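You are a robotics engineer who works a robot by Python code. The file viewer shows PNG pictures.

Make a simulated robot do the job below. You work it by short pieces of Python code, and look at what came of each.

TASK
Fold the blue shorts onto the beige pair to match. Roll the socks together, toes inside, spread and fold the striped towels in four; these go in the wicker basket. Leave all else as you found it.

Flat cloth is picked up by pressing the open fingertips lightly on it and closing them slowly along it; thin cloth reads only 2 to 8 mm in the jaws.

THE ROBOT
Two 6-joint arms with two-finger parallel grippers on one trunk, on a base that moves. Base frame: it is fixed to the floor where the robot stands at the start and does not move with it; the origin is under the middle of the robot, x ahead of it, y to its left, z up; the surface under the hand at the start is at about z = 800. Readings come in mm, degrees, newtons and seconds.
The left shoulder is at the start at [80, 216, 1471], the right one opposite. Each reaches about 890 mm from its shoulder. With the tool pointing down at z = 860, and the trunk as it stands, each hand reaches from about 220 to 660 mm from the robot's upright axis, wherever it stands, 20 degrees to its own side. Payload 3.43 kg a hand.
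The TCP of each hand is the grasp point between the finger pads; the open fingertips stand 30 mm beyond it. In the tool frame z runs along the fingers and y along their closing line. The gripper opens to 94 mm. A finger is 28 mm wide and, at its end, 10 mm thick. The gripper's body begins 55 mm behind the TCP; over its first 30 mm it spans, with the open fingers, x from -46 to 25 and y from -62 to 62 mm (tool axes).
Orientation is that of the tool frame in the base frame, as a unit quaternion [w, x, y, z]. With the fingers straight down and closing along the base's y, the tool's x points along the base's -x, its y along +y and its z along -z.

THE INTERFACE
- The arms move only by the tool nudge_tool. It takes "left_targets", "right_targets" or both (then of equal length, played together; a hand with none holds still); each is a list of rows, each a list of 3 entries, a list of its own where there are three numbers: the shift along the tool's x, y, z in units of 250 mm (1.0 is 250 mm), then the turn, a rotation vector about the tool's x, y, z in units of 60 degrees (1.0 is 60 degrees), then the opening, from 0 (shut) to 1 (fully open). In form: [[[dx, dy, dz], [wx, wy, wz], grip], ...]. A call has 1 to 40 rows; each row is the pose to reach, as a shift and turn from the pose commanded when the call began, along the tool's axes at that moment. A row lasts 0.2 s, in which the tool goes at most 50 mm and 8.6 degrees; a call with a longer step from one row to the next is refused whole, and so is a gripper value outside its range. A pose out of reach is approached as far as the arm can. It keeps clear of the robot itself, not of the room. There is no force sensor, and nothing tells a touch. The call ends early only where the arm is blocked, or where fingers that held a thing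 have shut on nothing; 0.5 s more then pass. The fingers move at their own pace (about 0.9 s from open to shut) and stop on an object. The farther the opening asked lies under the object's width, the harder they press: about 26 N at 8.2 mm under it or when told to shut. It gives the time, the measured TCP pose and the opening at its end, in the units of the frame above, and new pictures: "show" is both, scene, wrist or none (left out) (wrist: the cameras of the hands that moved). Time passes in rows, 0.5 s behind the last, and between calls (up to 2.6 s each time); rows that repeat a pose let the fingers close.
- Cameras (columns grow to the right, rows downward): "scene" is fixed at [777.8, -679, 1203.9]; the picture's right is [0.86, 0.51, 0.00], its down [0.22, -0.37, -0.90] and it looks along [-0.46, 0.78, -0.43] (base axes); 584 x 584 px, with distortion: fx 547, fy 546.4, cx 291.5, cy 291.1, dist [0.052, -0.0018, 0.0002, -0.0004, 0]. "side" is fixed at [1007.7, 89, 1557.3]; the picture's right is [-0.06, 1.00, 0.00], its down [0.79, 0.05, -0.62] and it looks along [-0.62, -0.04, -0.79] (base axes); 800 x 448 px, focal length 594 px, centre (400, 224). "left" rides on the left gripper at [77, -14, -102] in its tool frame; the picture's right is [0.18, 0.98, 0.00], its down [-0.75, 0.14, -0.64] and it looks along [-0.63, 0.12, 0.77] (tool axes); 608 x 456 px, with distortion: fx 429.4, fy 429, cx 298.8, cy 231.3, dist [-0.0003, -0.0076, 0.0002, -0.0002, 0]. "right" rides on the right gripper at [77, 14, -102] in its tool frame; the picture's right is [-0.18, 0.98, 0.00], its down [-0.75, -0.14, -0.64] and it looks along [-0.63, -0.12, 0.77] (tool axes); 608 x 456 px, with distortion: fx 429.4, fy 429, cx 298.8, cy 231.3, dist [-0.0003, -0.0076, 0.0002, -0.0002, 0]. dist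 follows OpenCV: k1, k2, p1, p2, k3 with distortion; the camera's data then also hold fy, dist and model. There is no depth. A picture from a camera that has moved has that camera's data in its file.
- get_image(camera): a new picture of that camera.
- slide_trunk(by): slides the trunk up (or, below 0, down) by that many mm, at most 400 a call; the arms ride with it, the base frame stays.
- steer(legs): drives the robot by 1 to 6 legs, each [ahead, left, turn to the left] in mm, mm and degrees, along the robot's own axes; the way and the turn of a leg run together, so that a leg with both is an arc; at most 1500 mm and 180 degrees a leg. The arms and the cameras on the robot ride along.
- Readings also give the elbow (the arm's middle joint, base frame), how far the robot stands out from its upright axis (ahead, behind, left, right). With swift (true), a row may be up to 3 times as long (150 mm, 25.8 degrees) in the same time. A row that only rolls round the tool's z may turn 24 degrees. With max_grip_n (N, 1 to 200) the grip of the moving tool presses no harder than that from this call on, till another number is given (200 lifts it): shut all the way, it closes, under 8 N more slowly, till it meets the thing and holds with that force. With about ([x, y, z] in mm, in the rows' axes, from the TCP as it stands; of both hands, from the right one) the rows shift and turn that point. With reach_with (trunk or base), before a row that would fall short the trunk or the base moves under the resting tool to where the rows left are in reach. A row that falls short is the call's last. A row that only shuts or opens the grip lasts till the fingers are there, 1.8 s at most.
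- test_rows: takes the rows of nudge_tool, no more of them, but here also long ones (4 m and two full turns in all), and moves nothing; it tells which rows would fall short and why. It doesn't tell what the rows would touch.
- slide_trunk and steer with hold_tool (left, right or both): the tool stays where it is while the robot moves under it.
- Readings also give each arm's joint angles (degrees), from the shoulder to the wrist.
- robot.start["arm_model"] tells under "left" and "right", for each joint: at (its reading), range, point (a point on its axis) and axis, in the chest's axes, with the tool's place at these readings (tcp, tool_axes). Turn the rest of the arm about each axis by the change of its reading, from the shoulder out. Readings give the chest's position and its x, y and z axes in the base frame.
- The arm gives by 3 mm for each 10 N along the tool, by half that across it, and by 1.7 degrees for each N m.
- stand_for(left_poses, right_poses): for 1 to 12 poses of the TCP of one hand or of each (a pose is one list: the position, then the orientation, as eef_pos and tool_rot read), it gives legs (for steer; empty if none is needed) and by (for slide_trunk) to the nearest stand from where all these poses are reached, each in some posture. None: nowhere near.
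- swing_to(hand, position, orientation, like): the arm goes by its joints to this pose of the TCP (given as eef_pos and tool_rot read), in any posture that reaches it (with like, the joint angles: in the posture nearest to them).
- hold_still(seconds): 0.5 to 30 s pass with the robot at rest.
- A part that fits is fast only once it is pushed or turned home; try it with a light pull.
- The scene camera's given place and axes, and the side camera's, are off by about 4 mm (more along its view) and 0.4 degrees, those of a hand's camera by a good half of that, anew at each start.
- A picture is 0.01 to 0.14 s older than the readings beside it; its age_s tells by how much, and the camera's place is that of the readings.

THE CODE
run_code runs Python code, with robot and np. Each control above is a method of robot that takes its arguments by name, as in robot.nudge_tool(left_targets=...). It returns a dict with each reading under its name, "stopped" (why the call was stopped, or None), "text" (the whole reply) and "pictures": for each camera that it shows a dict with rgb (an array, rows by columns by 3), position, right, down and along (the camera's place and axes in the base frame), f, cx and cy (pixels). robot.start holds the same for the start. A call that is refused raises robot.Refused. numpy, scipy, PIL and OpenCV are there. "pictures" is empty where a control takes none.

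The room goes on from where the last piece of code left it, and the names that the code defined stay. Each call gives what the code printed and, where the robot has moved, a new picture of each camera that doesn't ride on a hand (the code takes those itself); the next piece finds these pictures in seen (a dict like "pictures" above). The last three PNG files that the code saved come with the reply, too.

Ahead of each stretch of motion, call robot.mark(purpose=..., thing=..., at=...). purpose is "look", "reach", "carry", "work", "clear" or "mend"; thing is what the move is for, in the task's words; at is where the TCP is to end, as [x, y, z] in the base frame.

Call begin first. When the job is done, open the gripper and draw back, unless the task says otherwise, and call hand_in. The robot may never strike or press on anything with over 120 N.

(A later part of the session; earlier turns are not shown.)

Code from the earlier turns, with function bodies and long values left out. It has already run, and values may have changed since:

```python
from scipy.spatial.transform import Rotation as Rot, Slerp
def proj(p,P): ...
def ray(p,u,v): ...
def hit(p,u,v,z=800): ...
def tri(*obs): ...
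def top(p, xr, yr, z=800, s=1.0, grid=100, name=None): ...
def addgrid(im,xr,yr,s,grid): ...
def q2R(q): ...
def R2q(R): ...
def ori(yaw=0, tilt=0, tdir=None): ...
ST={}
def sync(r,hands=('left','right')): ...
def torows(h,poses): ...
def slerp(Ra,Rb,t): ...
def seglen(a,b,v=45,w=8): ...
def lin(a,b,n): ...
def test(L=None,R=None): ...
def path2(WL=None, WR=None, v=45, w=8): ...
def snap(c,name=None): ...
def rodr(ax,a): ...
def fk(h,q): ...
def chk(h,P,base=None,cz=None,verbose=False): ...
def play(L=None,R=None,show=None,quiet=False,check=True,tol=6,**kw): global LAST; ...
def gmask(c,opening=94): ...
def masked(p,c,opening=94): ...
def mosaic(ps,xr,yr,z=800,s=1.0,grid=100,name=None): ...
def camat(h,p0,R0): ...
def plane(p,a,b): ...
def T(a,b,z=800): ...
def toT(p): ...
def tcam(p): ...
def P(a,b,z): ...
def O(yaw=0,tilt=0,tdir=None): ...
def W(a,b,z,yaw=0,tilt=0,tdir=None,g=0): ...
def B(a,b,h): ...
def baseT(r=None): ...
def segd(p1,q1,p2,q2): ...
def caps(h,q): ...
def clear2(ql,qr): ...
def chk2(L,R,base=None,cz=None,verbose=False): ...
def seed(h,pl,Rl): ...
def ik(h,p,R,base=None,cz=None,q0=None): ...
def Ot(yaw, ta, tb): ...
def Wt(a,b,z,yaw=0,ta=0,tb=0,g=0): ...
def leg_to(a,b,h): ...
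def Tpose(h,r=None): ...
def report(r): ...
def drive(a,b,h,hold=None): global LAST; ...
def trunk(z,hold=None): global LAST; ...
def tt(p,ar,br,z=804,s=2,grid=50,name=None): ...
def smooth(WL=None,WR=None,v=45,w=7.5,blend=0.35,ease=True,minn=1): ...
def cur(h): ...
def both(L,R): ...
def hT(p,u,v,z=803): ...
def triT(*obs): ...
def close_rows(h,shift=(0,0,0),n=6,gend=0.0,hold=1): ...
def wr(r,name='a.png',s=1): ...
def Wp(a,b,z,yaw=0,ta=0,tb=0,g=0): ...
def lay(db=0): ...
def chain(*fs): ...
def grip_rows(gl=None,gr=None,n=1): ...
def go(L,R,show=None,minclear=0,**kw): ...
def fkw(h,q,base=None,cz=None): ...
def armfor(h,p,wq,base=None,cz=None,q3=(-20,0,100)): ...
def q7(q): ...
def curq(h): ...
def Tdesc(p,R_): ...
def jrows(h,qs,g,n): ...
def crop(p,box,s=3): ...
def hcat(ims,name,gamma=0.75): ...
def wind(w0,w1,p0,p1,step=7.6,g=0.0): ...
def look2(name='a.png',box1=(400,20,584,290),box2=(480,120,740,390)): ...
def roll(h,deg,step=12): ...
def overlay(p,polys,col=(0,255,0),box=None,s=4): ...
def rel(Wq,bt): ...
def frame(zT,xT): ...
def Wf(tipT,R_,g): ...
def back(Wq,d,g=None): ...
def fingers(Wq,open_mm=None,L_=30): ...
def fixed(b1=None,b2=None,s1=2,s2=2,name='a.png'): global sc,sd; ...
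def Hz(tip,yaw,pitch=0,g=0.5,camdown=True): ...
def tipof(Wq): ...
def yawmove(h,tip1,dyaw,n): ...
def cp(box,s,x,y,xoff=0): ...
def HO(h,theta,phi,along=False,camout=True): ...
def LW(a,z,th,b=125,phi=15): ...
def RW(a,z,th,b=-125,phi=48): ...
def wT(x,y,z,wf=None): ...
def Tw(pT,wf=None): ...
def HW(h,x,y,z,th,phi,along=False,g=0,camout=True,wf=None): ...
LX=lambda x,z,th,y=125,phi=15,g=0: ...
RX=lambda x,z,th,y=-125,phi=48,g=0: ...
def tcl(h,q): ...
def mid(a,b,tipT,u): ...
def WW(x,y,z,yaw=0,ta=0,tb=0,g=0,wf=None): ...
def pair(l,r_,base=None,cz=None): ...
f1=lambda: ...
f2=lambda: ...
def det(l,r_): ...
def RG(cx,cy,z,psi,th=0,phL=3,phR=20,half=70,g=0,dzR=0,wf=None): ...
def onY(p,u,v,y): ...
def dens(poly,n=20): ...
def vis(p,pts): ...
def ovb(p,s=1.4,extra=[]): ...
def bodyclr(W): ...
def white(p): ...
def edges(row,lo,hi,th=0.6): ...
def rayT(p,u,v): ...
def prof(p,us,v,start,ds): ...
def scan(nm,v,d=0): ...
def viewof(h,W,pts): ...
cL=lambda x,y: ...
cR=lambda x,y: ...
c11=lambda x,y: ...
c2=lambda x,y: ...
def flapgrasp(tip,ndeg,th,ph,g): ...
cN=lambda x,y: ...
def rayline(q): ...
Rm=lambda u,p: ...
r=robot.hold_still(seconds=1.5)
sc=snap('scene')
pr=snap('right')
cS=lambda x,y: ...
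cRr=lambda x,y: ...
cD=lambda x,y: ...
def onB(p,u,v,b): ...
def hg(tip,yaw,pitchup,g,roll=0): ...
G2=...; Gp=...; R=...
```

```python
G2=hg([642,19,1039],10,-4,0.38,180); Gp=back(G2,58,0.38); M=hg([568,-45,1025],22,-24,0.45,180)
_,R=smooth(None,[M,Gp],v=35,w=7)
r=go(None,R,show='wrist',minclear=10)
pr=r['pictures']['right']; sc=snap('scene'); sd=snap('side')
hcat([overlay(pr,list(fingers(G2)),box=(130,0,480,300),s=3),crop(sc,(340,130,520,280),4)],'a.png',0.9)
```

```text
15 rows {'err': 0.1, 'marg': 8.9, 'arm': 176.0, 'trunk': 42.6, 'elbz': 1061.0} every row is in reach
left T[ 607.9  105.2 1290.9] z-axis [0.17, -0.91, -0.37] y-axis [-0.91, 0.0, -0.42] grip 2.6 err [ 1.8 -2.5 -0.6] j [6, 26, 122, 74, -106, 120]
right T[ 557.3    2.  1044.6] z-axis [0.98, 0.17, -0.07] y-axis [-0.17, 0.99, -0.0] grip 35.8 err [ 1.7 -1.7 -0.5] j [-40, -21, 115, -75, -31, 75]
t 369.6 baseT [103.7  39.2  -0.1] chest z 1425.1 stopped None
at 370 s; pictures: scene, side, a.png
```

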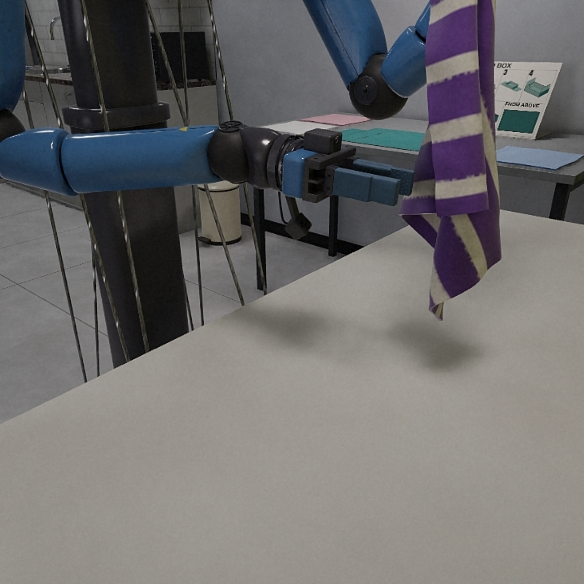

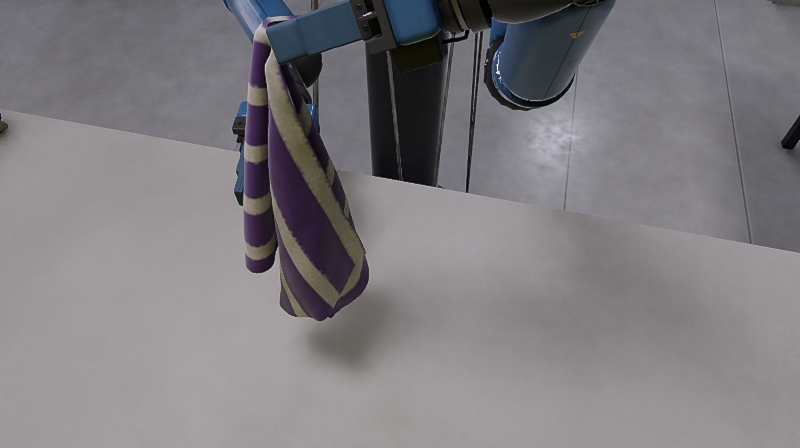

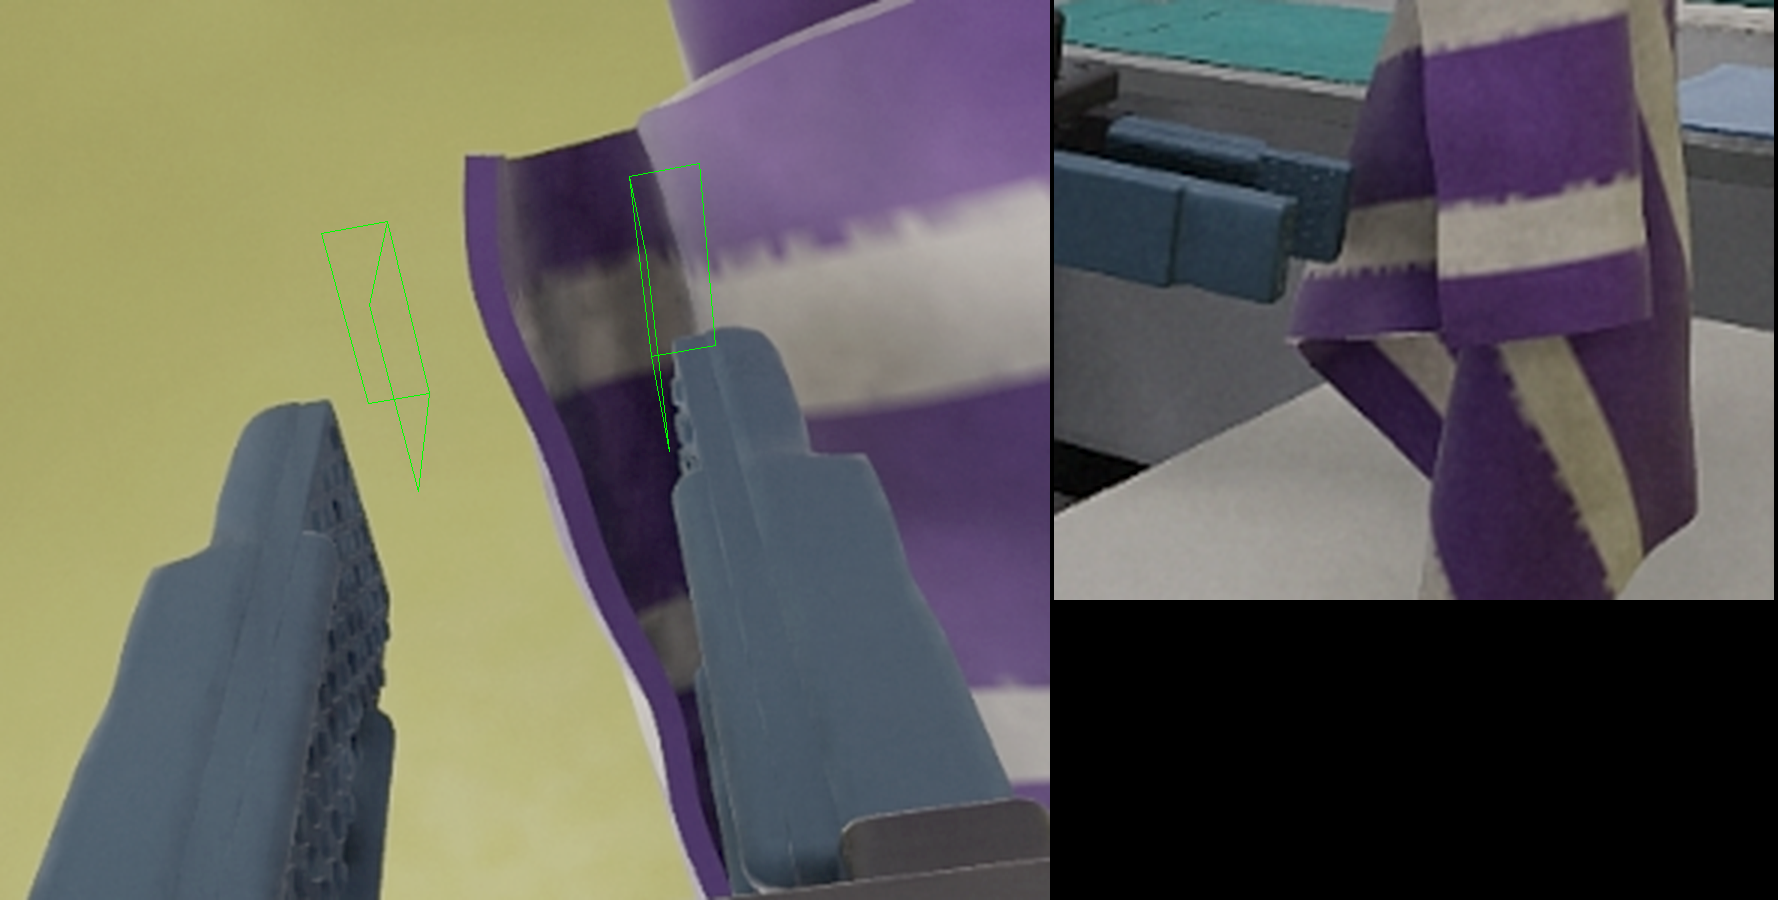

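```python
X,res=triT((pr,291.2,51.5),(sc,437,215.3)); X2,res2=triT((pr,*cp((130,0),3,520,370)),(sc,*cp((340,130),4,1438,208,1054))); print(X,res,X2,res2)
tipn=[(X[0]+X2[0])/2+24,(X[1]+X2[1])/2+2,X[2]+21]; print(tipn)
if abs(tipn[0]-642)<8 and abs(tipn[1]-18)<7 and abs(tipn[2]-1038)<8:
    G2=hg(tipn,10,-4,0.30,180)
    L,R=chain(lambda:smooth(None,[back(G2,35,0.30),G2],v=20,w=6),lambda:(None,close_rows('right',(0,0,0),3,hold=3)))
    r=go(None,R,show='wrist',minclear=10)
    pr=r['pictures']['right']; sc=snap('scene')
    hcat([crop(pr,(130,0,480,300),3),crop(sc,(340,130,520,280),4)],'a.png',0.8)
```

```text
[ 627.1   15.8 1017.3] [1.9 1.9] [ 622.8   15.  1050.1] [6.2 6.2]
[np.float64(648.969587128864), np.float64(17.431574317862708), np.float64(1038.3063720424411)]
11 rows {'err': 0.1, 'marg': 8.9, 'arm': 178.5, 'trunk': 63.3, 'elbz': 1063.1} every row is in reach
left T[ 607.6  105.  1291. ] z-axis [0.17, -0.91, -0.37] y-axis [-0.91, 0.0, -0.42] grip 2.6 err [ 1.5 -2.8 -0.5] j [6, 26, 122, 74, -106, 120]
right T[ 621.1    9.5 1040.3] z-axis [0.98, 0.17, -0.07] y-axis [-0.17, 0.98, 0.0] grip 3.2 err [ 1.6 -2.7 -0.1] j [-33, -12, 107, -69, -25, 69]
t 373.4 baseT [103.7  39.2  -0.1] chest z 1425.1 stopped None
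at 374 s; pictures: scene, side, a.png
```

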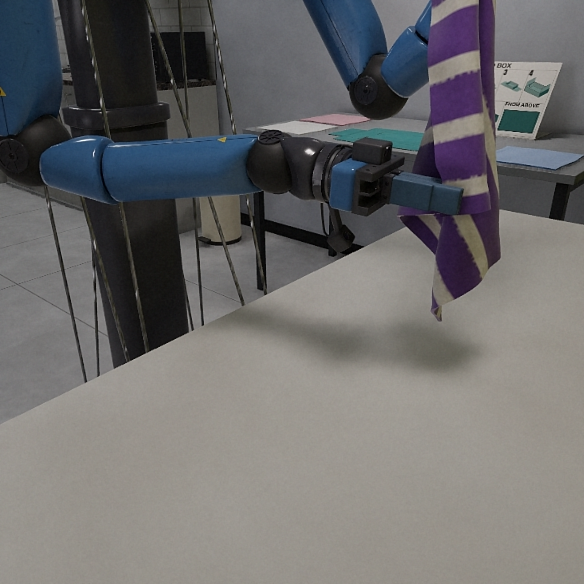

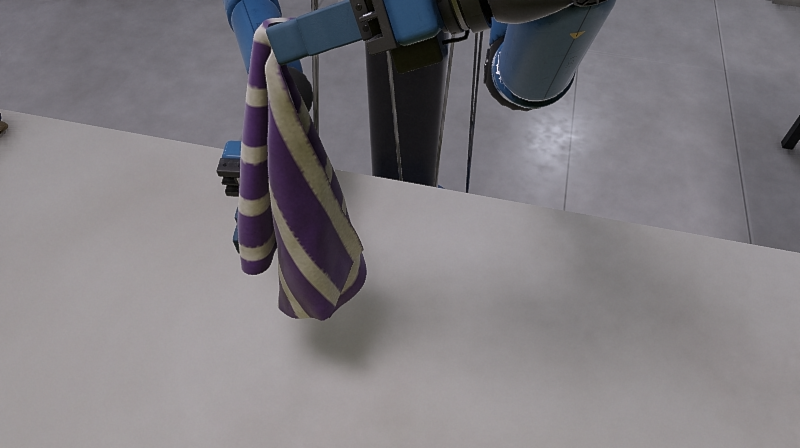

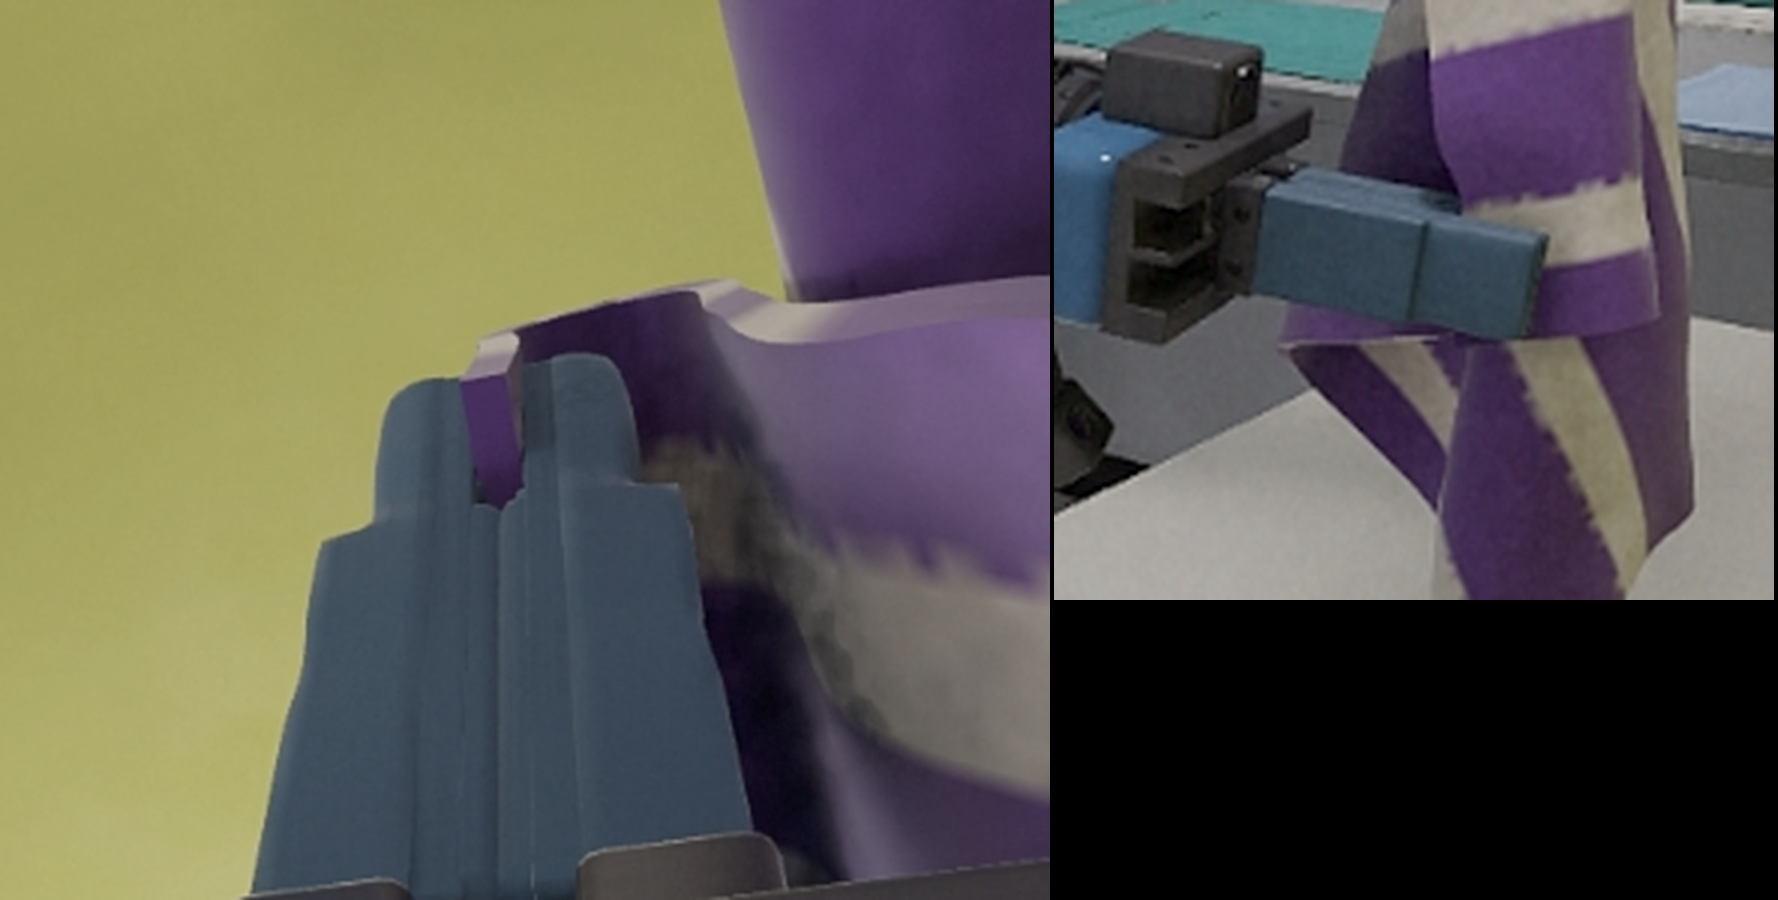

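```python
WF=list(baseT()); yl,yr=83,-162
LA=lambda x,z,th,y=yl,phi=50,g=0:HW('left',x,y,z,th,phi,True,g)
RP=lambda x,z,th,y=yr,phi=5,g=0:HW('right',x,y,z,th,phi,False,g)
l0=cur('left'); r0=cur('right')
Lend=LA(655,1168,44,phi=55); Rend=RP(648,1197,46)
Lm=mid(l0,Lend,wT(585,62,1255),0.5); Rm_=mid(r0,Rend,wT(600,-110,1110),0.5)
L,R=smooth([Lm,Lend],[Rm_,Rend],v=35,w=7)
print(len(L),[round(np.linalg.norm(np.array(tipof(a))-np.array(tipof(b)))) for a,b in zip(L,R)])
robot.mark(purpose='work',thing='purple striped towel (spread)',at=[float(v) for v in Rend[0]])
r=go(L,R,show='wrist',minclear=10)
wr(r,'b.png',1.3)
fixed((300,0,584,450),(0,0,600,448),1.8,1.8)
```

```text
15 [248, 239, 232, 227, 224, 222, 219, 217, 215, 214, 216, 221, 229, 240, 247]
15 rows {'err': 0.2, 'marg': 9.2, 'arm': 167.7, 'trunk': 66.2, 'elbz': 1061.0} every row is in reach
left T[ 748.3  142.8 1179.7] z-axis [0.39, -0.82, -0.42] y-axis [-0.72, 0.0, -0.69] grip 2.6 err [ 1.4 -2.9 -0.7] j [7, 28, 96, 59, -89, 78]
right T[ 731.1 -129.6 1216.9] z-axis [0.72, 0.09, -0.69] y-axis [-0.69, 0.0, -0.72] grip 3.2 err [ 1.2 -3.1 -0.9] j [-4, 26, 120, 2, -100, -86]
t 377.3 baseT [103.7  39.2  -0.1] chest z 1425.1 stopped None
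at 378 s; pictures: scene, side, b.png, a.png
```

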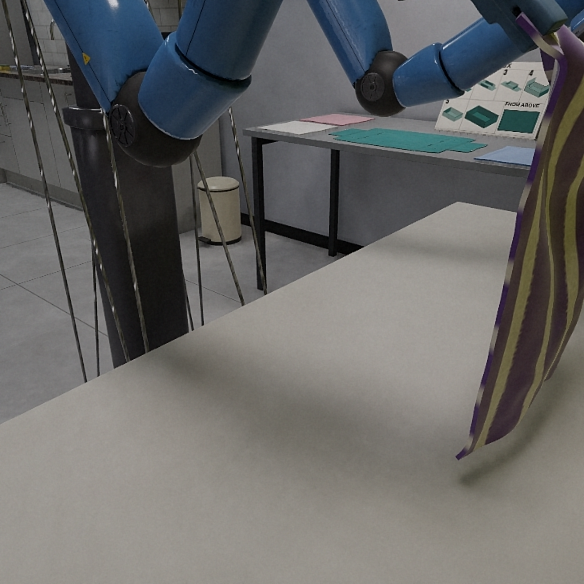

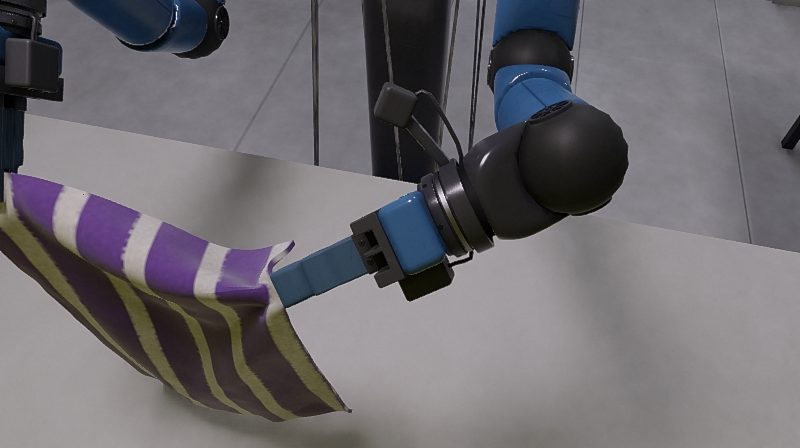

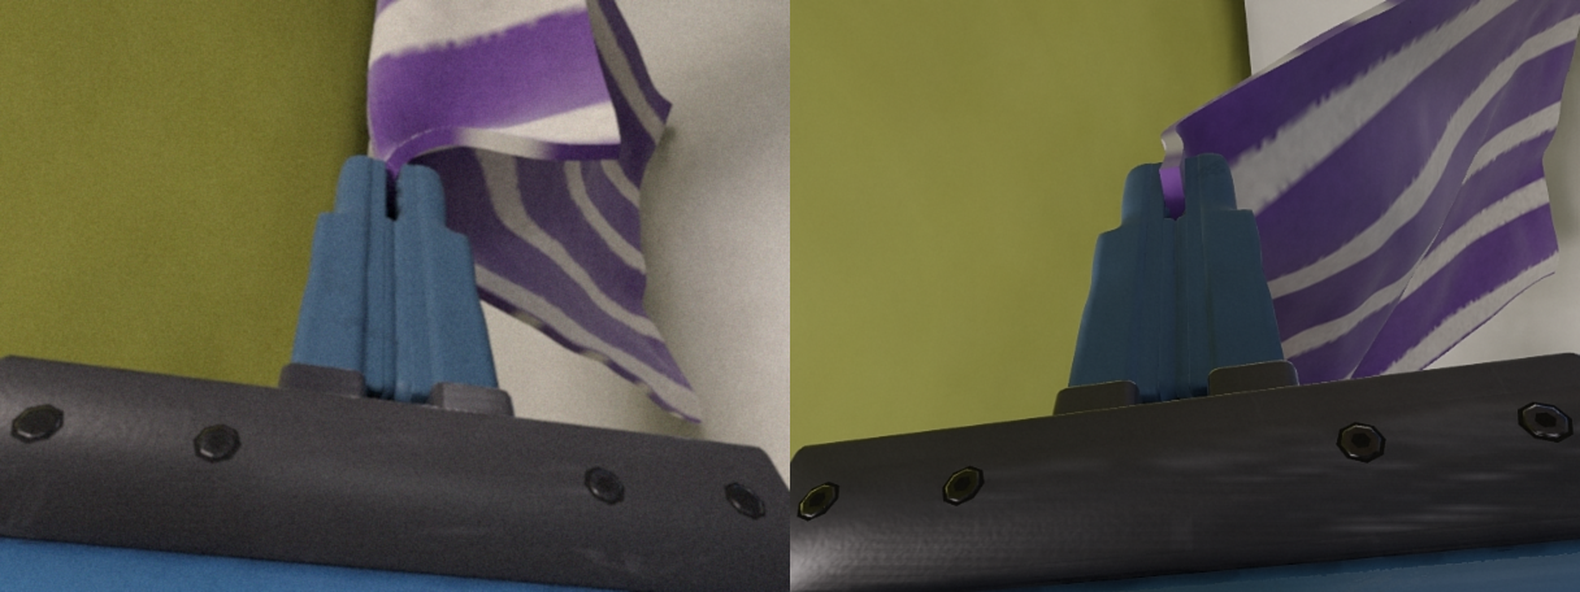

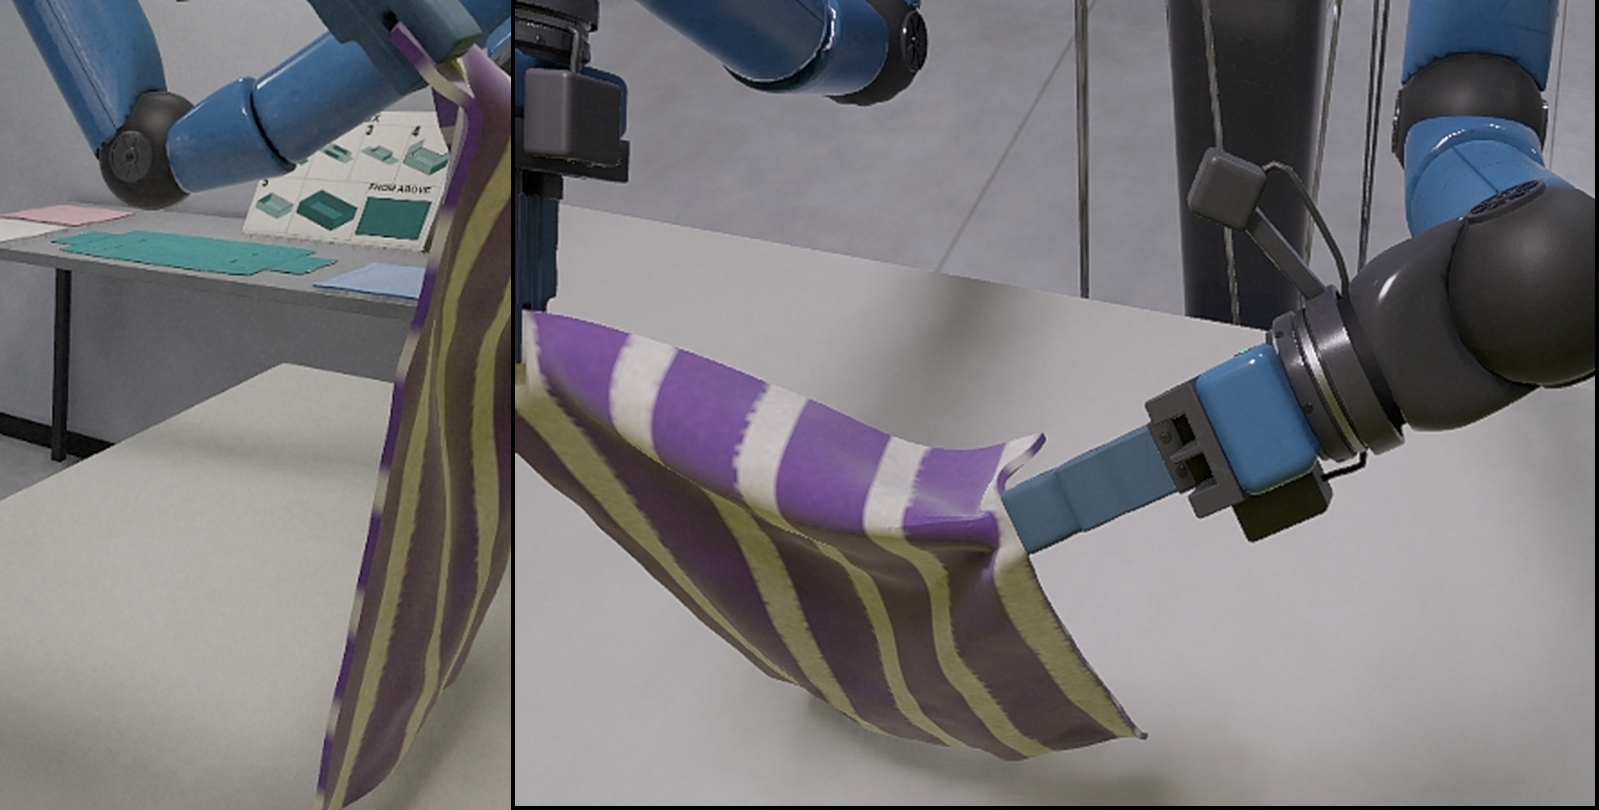

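```python
pl=r['pictures']['left']; pr=r['pictures']['right']
XR,res=triT((sc,457,458),(pl,516,80)); print('lower right',Tw(XR),res)
XL,res=triT((sd,351,410),(pl,538,324),(pr,589,208)); print('lower left',Tw(XL),res)
```

```text
lower right [ 635.9 -158.   834.4] [0.6 0.6]
lower left [621.5 105.  850.8] [4.9 4.1 5.8]
at 378 s; pictures: none, as the robot has not moved
```

```python
WL=[LA(652,1138,43,phi=55),LA(555,1090,38,phi=55),LA(352,888,25,phi=47),LA(296,826,16,phi=43)]
WR=[RP(643,1175,44),RP(545,1122,38),RP(335,908,25),RP(268,826,20)]
L,R=smooth(WL,WR,v=32,w=7)
robot.mark(purpose='work',thing='purple striped towel (spread flat on the table)',at=[float(v) for v in WR[-1][0]])
r=go(L,R,show='wrist',minclear=10)
wr(r,'b.png',1.3)
fixed((100,100,584,500),(50,50,650,448),1.6,1.8)
```

```text
18 rows {'err': 0.2, 'marg': 9.8, 'arm': 211.0, 'trunk': 35.4, 'elbz': 1061.0} every row is in reach
left T[394.8 140.5 846.9] z-axis [0.2, -0.68, -0.71] y-axis [-0.96, 0.0, -0.27] grip 2.6 err [ 0.9 -1.6 -0.2] j [9, -27, 107, 46, -78, 65]
right T[ 362.  -127.3  852.8] z-axis [0.34, 0.09, -0.93] y-axis [-0.94, 0.0, -0.34] grip 3.2 err [ 0.8 -1.4 -1.3] j [-17, -39, 122, -1, -62, -74]
t 382.8 baseT [103.7  39.2  -0.1] chest z 1425.1 stopped None
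at 383 s; pictures: scene, side, b.png, a.png
```

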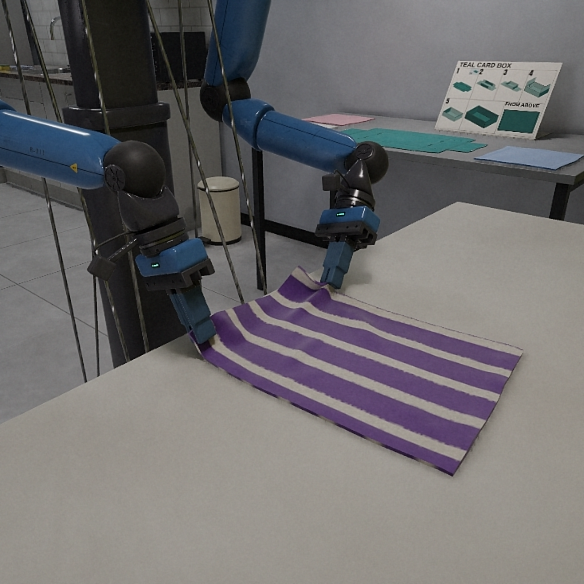

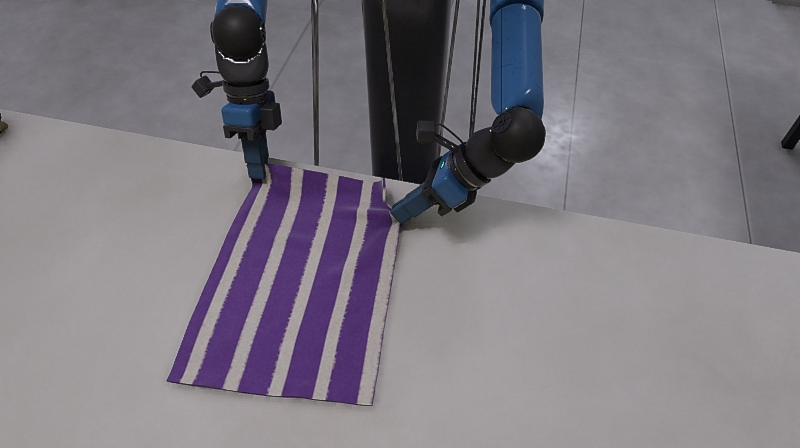

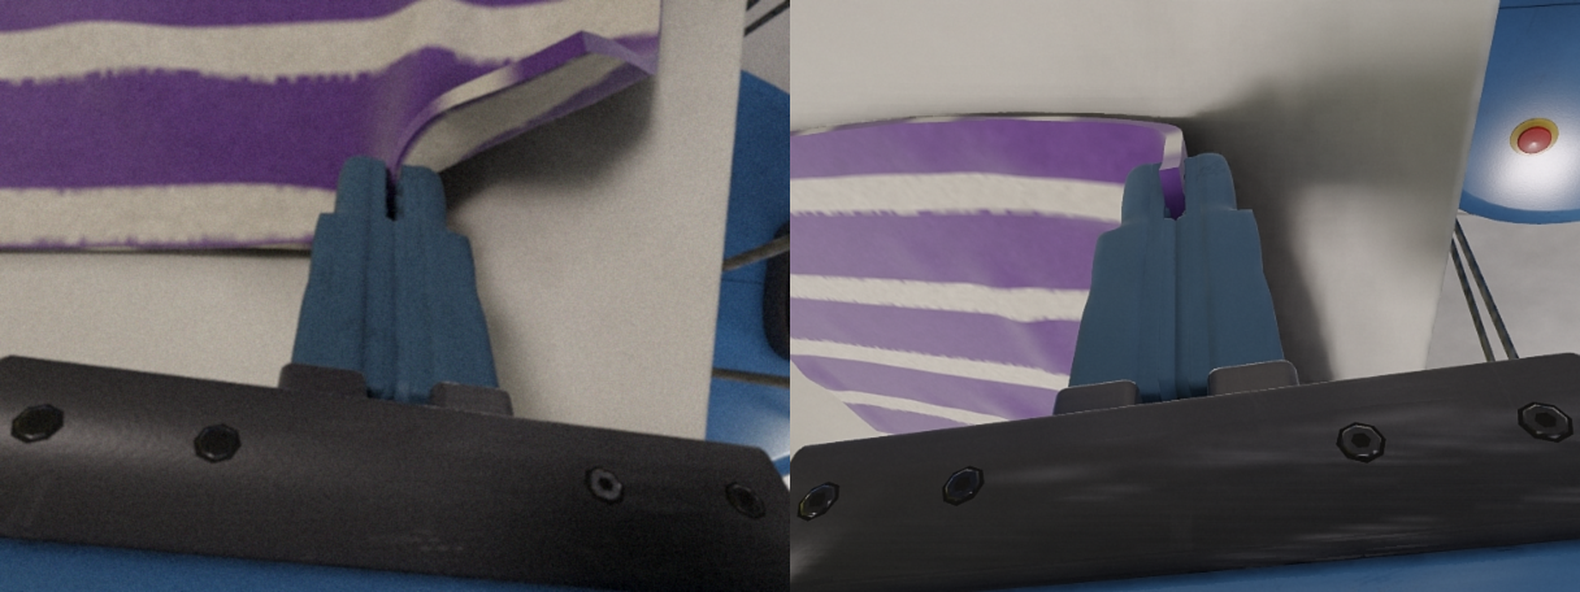

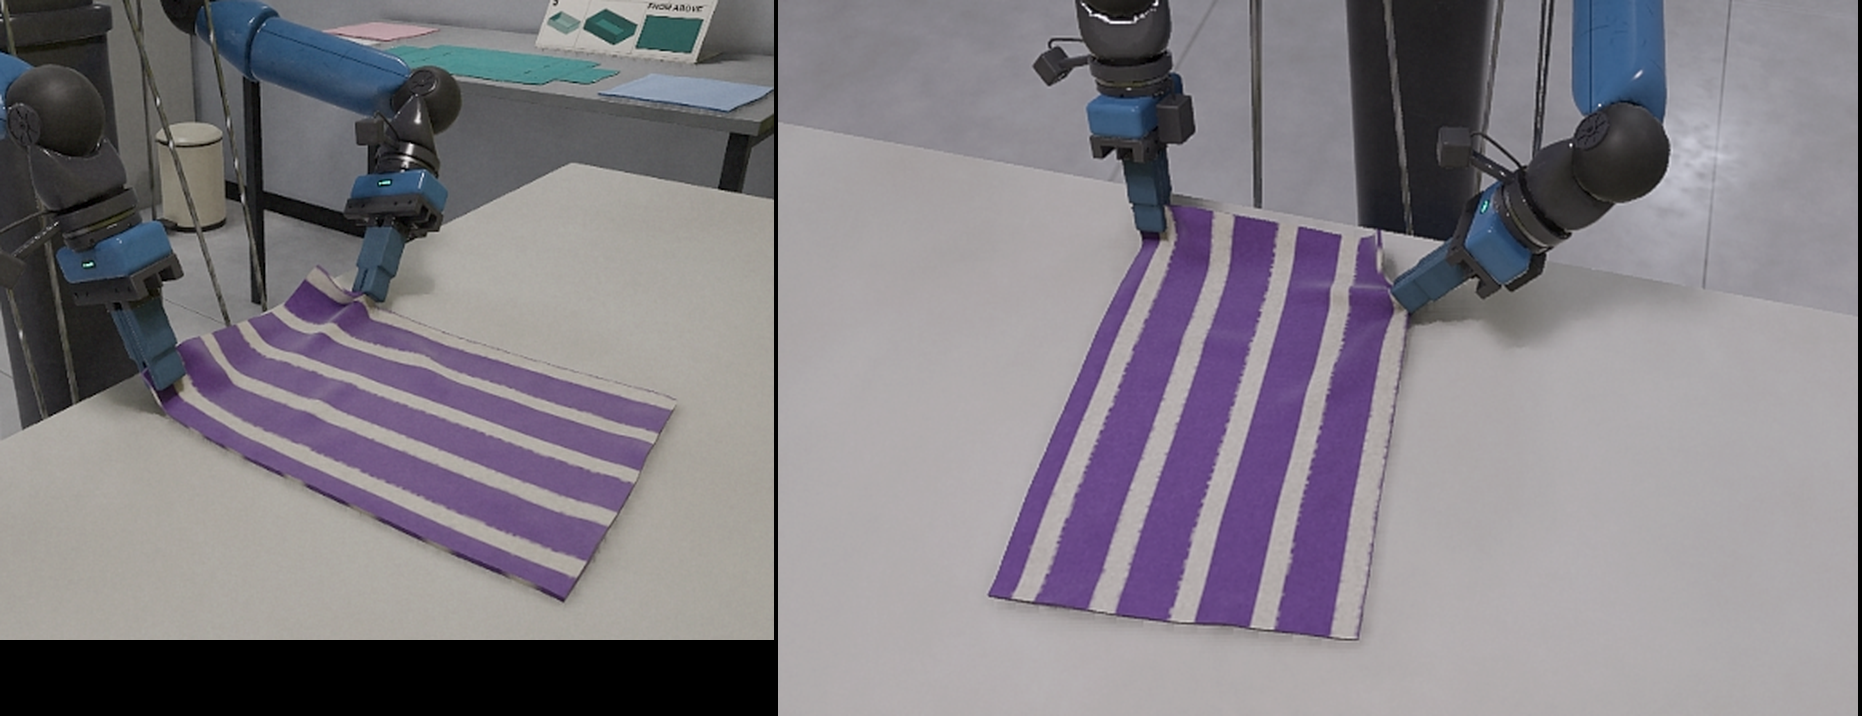

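```python
pl=r['pictures']['left']; pr=r['pictures']['right']
for nm,a_,b_ in (('farR',(453.5,475),(166.5,380)),('farL',(522.5,350),(372.5,404.5))):
    X,res=triT((sc,*a_),(sd,*b_)); print(nm,np.round(Tw(X)),res,np.round(Tw(hT(sd,*b_,805))),np.round(Tw(hT(sc,*a_,805))))
X,res=triT((sc,299,266),(sd,384,178),(pl,449,26)); print('flap corner',np.round(Tw(X)),res)
for q in ((400,228),(392,285),(380,350)): print('left edge',np.round(Tw(hT(sd,*q,805))))
for q in ((248,195),(222,250),(190,325)): print('right edge',np.round(Tw(hT(sd,*q,805))))
for x,th,ph in ((560,-13,42),(560,-20,42),(550,-22,38),(550,-28,35)):
    print(x,th,ph,pair(LA(x,826,th,phi=ph),RP(585,824,-12,phi=0)))
```

```text
farR [ 632. -151.  806.] [1.4 1.4] [ 630. -152.  805.] [ 633. -150.  805.]
farL [599. 125. 809.] [0.7 0.7] [597. 124. 805.] [598. 131. 805.]
flap corner [259.  52. 863.] [2.7 0.5 2.7]
left edge [307.  90. 805.]
left edge [414. 104. 805.]
left edge [520. 113. 805.]
right edge [ 300. -174.  805.]
right edge [ 415. -169.  805.]
right edge [ 547. -158.  805.]
560 -13 42 L[  3  36  32  42 -85  82] e0 m30 R[ -6  39  36   1 -88 -85] e0 m27 clr[200.  87.]
560 -20 42 L[  3  40  24  41 -86  84] e10 m22 R[ -6  39  36   1 -88 -85] e0 m27 clr[201.  87.]
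550 -22 38 L[  1  48   9  38 -81  82] e4 m7 R[ -6  39  36   1 -88 -85] e0 m27 clr[190.  87.]
550 -28 35 L[  0  40  27  34 -93  93] e23 m22 R[ -6  39  36   1 -88 -85] e0 m27 clr[182.  87.]
at 383 s; pictures: none, as the robot has not moved
```

```python
wf2=[WF[0],WF[1],WF[2]+6.8]
LA2=lambda x,y,z,th,phi=43,g=0:HW('left',x,y,z,th,phi,True,g,wf=wf2)
RP2=lambda x,y,z,th,phi=5,g=0:HW('right',x,y,z,th,phi,False,g,wf=wf2)
WL=[LA2(345,47,872,14),LA2(425,45,895,6),LA2(497,43,868,-10,41),LA2(535,41,827,-23,38)]
WR=[RP2(305,-197,890,18),RP2(412,-203,925,10),RP2(525,-208,885,0),RP2(583,-210,824,-7,3)]
L,R=smooth(WL,WR,v=32,w=7,blend=0.45)
print([round(np.linalg.norm(np.array(tipof(a))-np.array(tipof(b)))) for a,b in zip(L,R)])
robot.mark(purpose='work',thing='purple striped towel (first fold)',at=[float(v) for v in WR[-1][0]])
r=go(L,R,show='wrist',minclear=10)
wr(r,'b.png',1.3)
fixed((250,180,584,500),(100,180,500,448),2.4,2.6)
```

```text
[247, 247, 247, 248, 248, 249, 249, 250, 250, 251, 252, 253, 254, 255, 256]
15 rows {'err': 0.2, 'marg': 10.9, 'arm': 204.2, 'trunk': 37.9, 'elbz': 1061.0} every row is in reach
left T[639.2 160.  848.2] z-axis [-0.23, -0.65, -0.73] y-axis [-0.91, -0.11, 0.39] grip 2.6 err [ 1.9 -1.7 -0.6] j [5, 30, 42, 39, -93, 95]
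right T[ 713.3 -104.3  852.4] z-axis [-0.13, 0.04, -0.99] y-axis [-0.99, -0.11, 0.12] grip 3.2 err [ 2.3 -1.8 -1.3] j [-7, 40, 36, 3, -83, -90]
t 386.9 baseT [103.7  39.2  -0.1] chest z 1425.0 stopped None
at 388 s; pictures: scene, side, b.png, a.png
```

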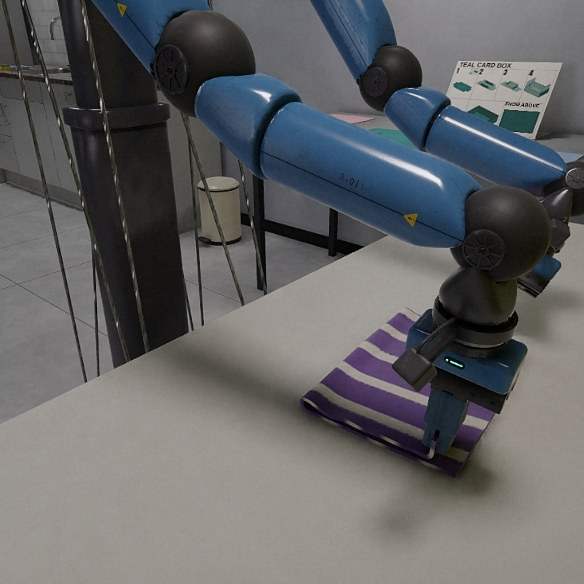

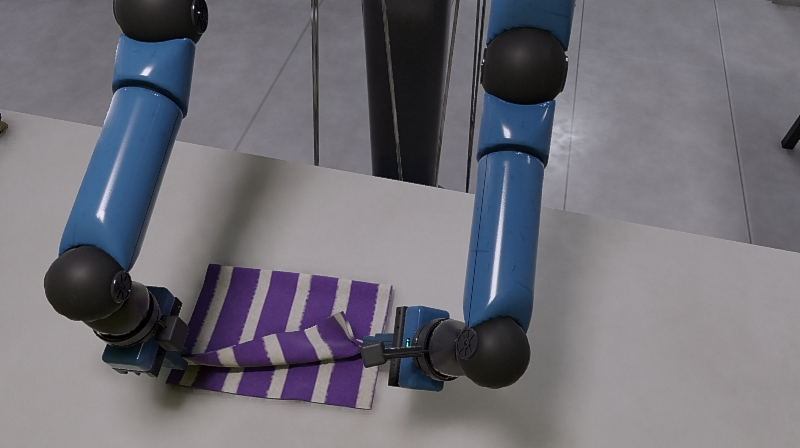

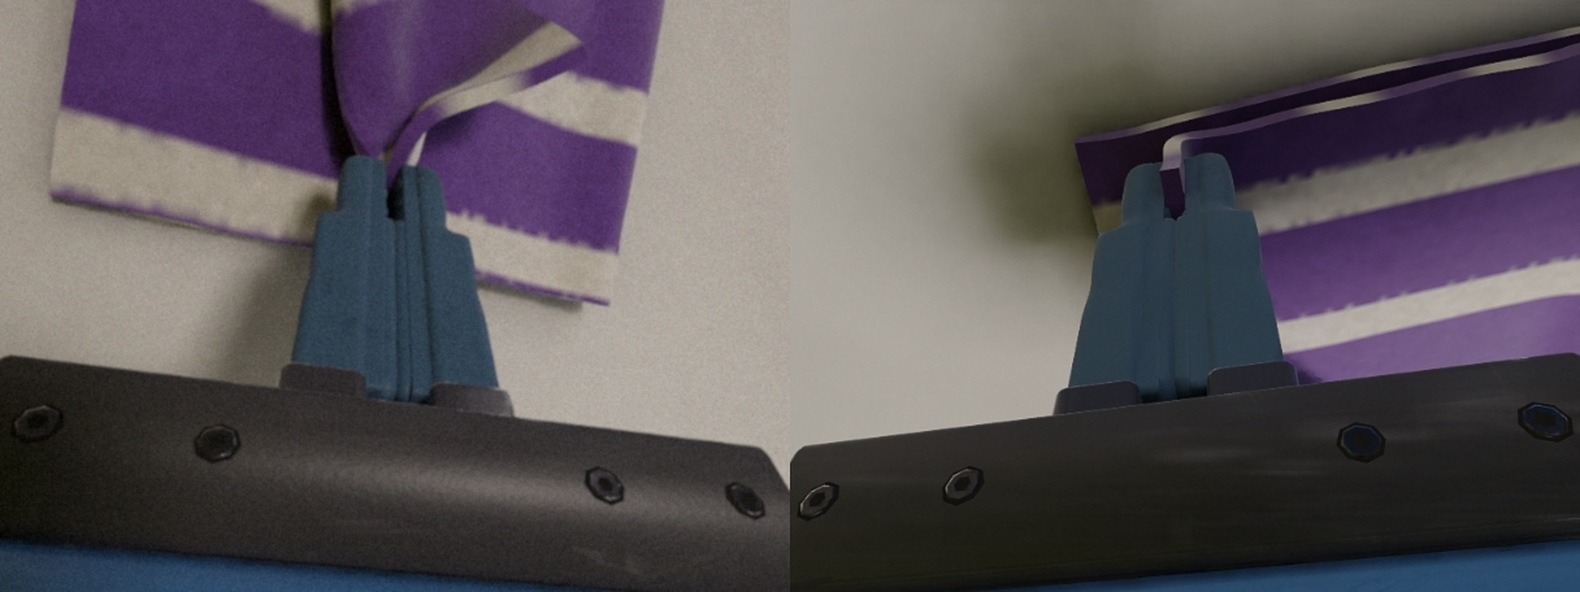

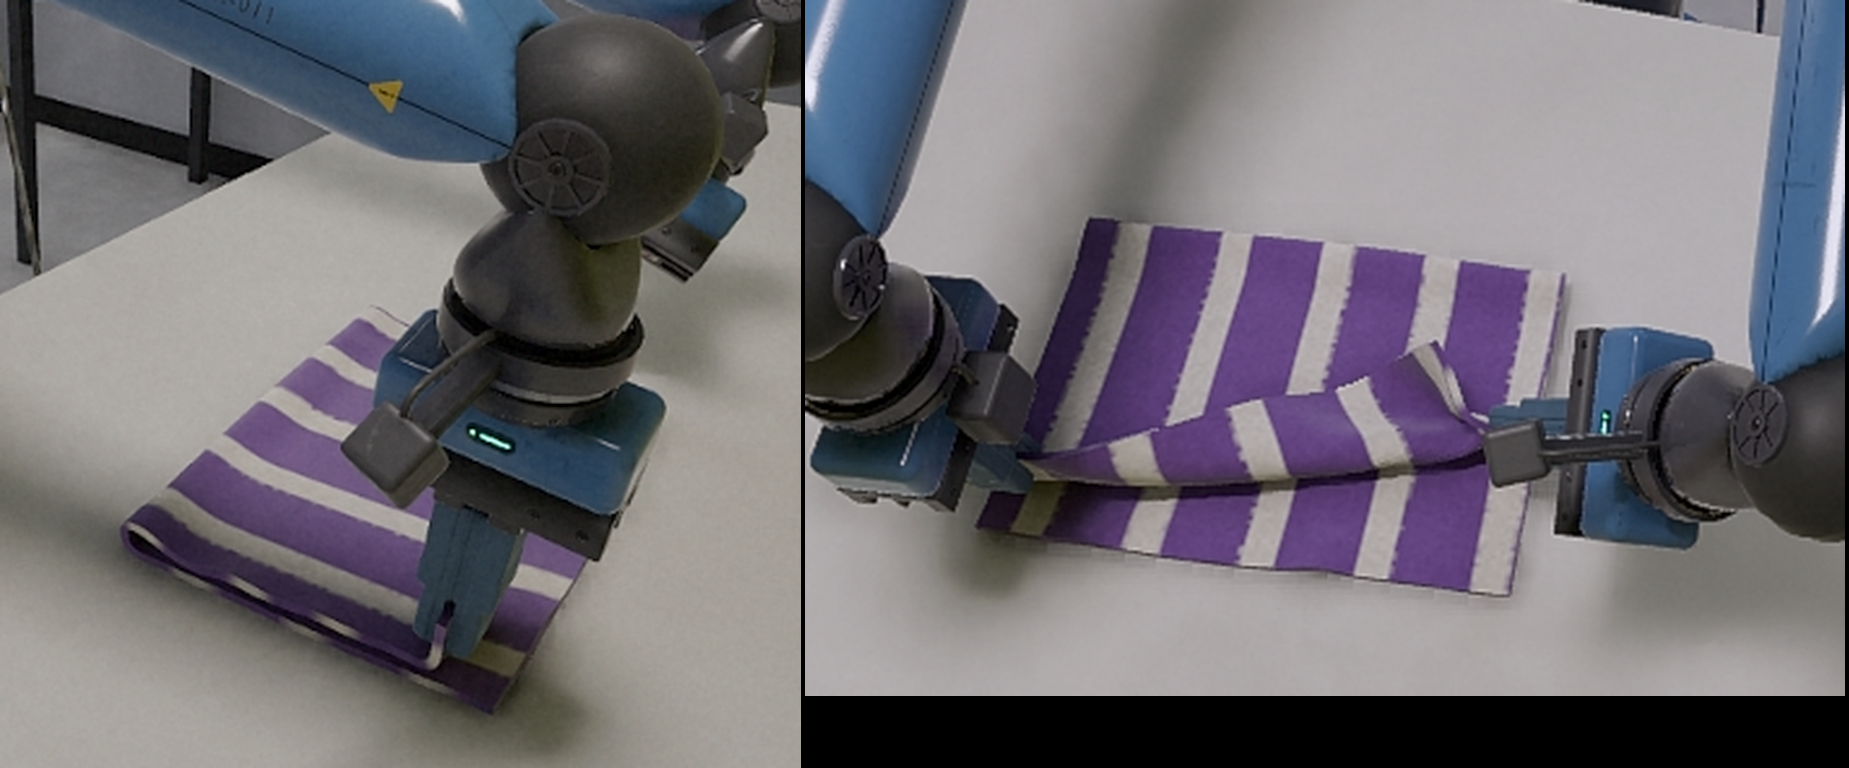

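```python
pl=r['pictures']['left']; pr=r['pictures']['right']
T2=lambda X:np.round(Tw(X,wf2))
print('farR',T2(hT(sd,166,382,805)),T2(hT(pr,220,109,805)),'farL',T2(hT(sd,371,408.5,805)),T2(hT(pl,40,152,805)))
print('foldR',T2(hT(sd,209,264,814)),'foldL',T2(hT(sd,392.5,285,812)),T2(hT(pl,468,233,810)))
X,res=triT((sd,343,311.5),(pl,448,33)); print('flap',T2(X),res)
```

```text
farR [ 610. -225.  805.] [ 608. -230.  805.] farL [613.  51. 805.] [615.  51. 805.]
foldR [ 425. -224.  814.] foldL [427.  55. 812.] [423.  53. 810.]
flap [512.  -1. 865.] [2.4 2.4]
at 388 s; pictures: none, as the robot has not moved
```

```python
def rolled(W,deg,g=None): return (W[0],W[1]*Rot.from_euler('z',deg,degrees=True),W[2] if g is None else g)
La=rolled(LA2(538,41,834,-20,38),-38); Lb=rolled(LA2(541,41,835,-19,38,0.36),-38)
f0=lambda:(lin(cur('left'),La,3),None)
f1=lambda:(lin(La,Lb,3),lin(cur('right'),RP2(584,-210,823,-7,3,0.45),3))
WL=[rolled(LA2(590,30,856,-2,34,0.45),-20),WW(590,95,915,55,3,-15,0.6)]
WR=[RP2(606,-210,856,2,3,0.5),WW(530,-140,915,50,14,6,0.6)]
L,R=chain(f0,f1,lambda:smooth(WL,WR,v=40,w=8))
print(len(L),chk2(L,R),np.degrees((cur('left')[1].inv()*L[0][1]).magnitude())); t=test(L,R)
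for a in [(523,-24,802,7,0),(523,-24,838,7,0),(523,-24,865,24,2)]:
    l,r_=RG(*a,dzR=4); print(a,pair(l,r_),det(l,r_))
```

```text
20 {'err': 0.2, 'marg': 17.8, 'arm': 131.7, 'trunk': 72.8, 'elbz': 1071.0} 12.075793498037608
every row is in reach
(523, -24, 802, 7, 0) L[-24  55   2   2 -59  30] e8 m0 R[-31  -2  93  -8 -72  25] e0 m43 clr[27. 64.] [(27, 'cam', 'wrist'), (29, 'cam', 'body'), (59, 'cam', 'fing')]
(523, -24, 838, 7, 0) L[-24  43  33   2 -79  30] e0 m31 R[-31  -2  99  -8 -79  24] e0 m36 clr[33. 64.] [(33, 'cam', 'wrist'), (34, 'cam', 'body'), (39, 'fore', 'fore')]
(523, -24, 865, 24, 2) L[-21  35  53   4 -89  45] e0 m26 R[-24  -4 105  -2 -82   0] e0 m33 clr[33. 66.] [(33, 'cam', 'wrist'), (35, 'cam', 'body'), (64, 'cam', 'fing')]
at 391 s; pictures: scene, side
```

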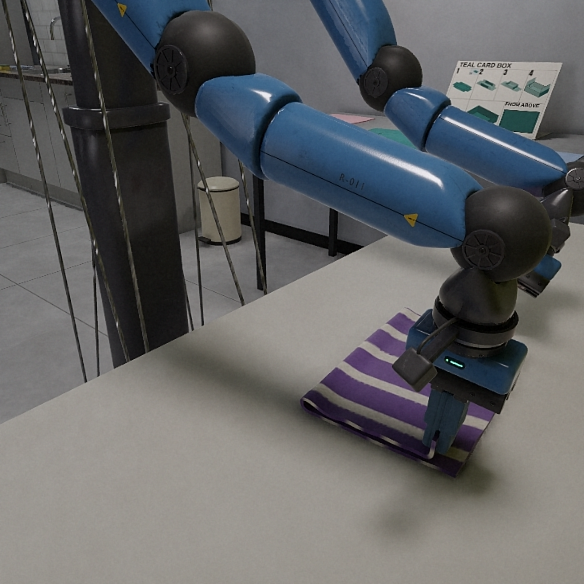

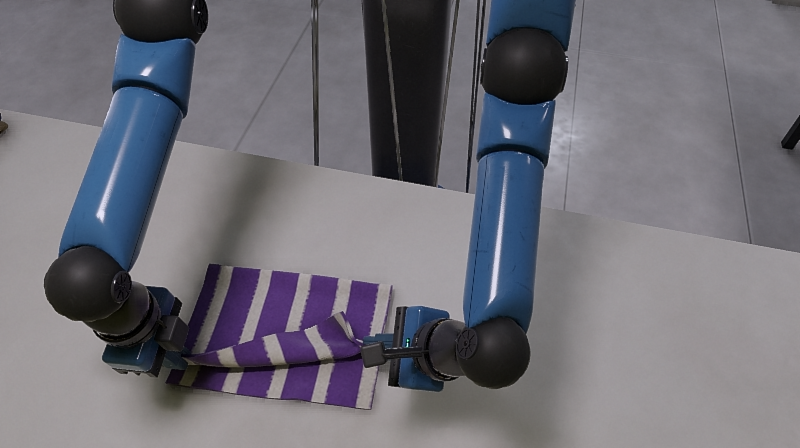

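```python
f0=lambda:(lin(cur('left'),La,5),None)
L,R=chain(f0,f1,lambda:smooth(WL,WR,v=40,w=8))
robot.mark(purpose='clear',thing='purple striped towel (let go of the first fold)',at=[float(v) for v in WL[-1][0]])
r=go(L,R,show='wrist',minclear=10)
wr(r,'b.png',1.3)
fixed((250,180,584,500),(100,180,500,448),2.4,2.6)
```

```text
22 rows {'err': 0.2, 'marg': 17.8, 'arm': 131.7, 'trunk': 72.8, 'elbz': 1071.0} every row is in reach
left T[693.  138.3 943.5] z-axis [0.05, -0.26, -0.97] y-axis [-0.81, 0.55, -0.19] grip 55.8 err [ 0.6 -2.6 -0.4] j [-7, 25, 77, 14, -97, 64]
right T[ 627.4 -106.1  943.3] z-axis [0.25, 0.1, -0.96] y-axis [-0.75, 0.65, -0.12] grip 55.6 err [ 1.2 -1.2 -0.6] j [-7, 8, 102, 4, -94, -42]
t 395.5 baseT [103.7  39.2  -0.1] chest z 1425.1 stopped None
at 396 s; pictures: scene, side, b.png, a.png
```

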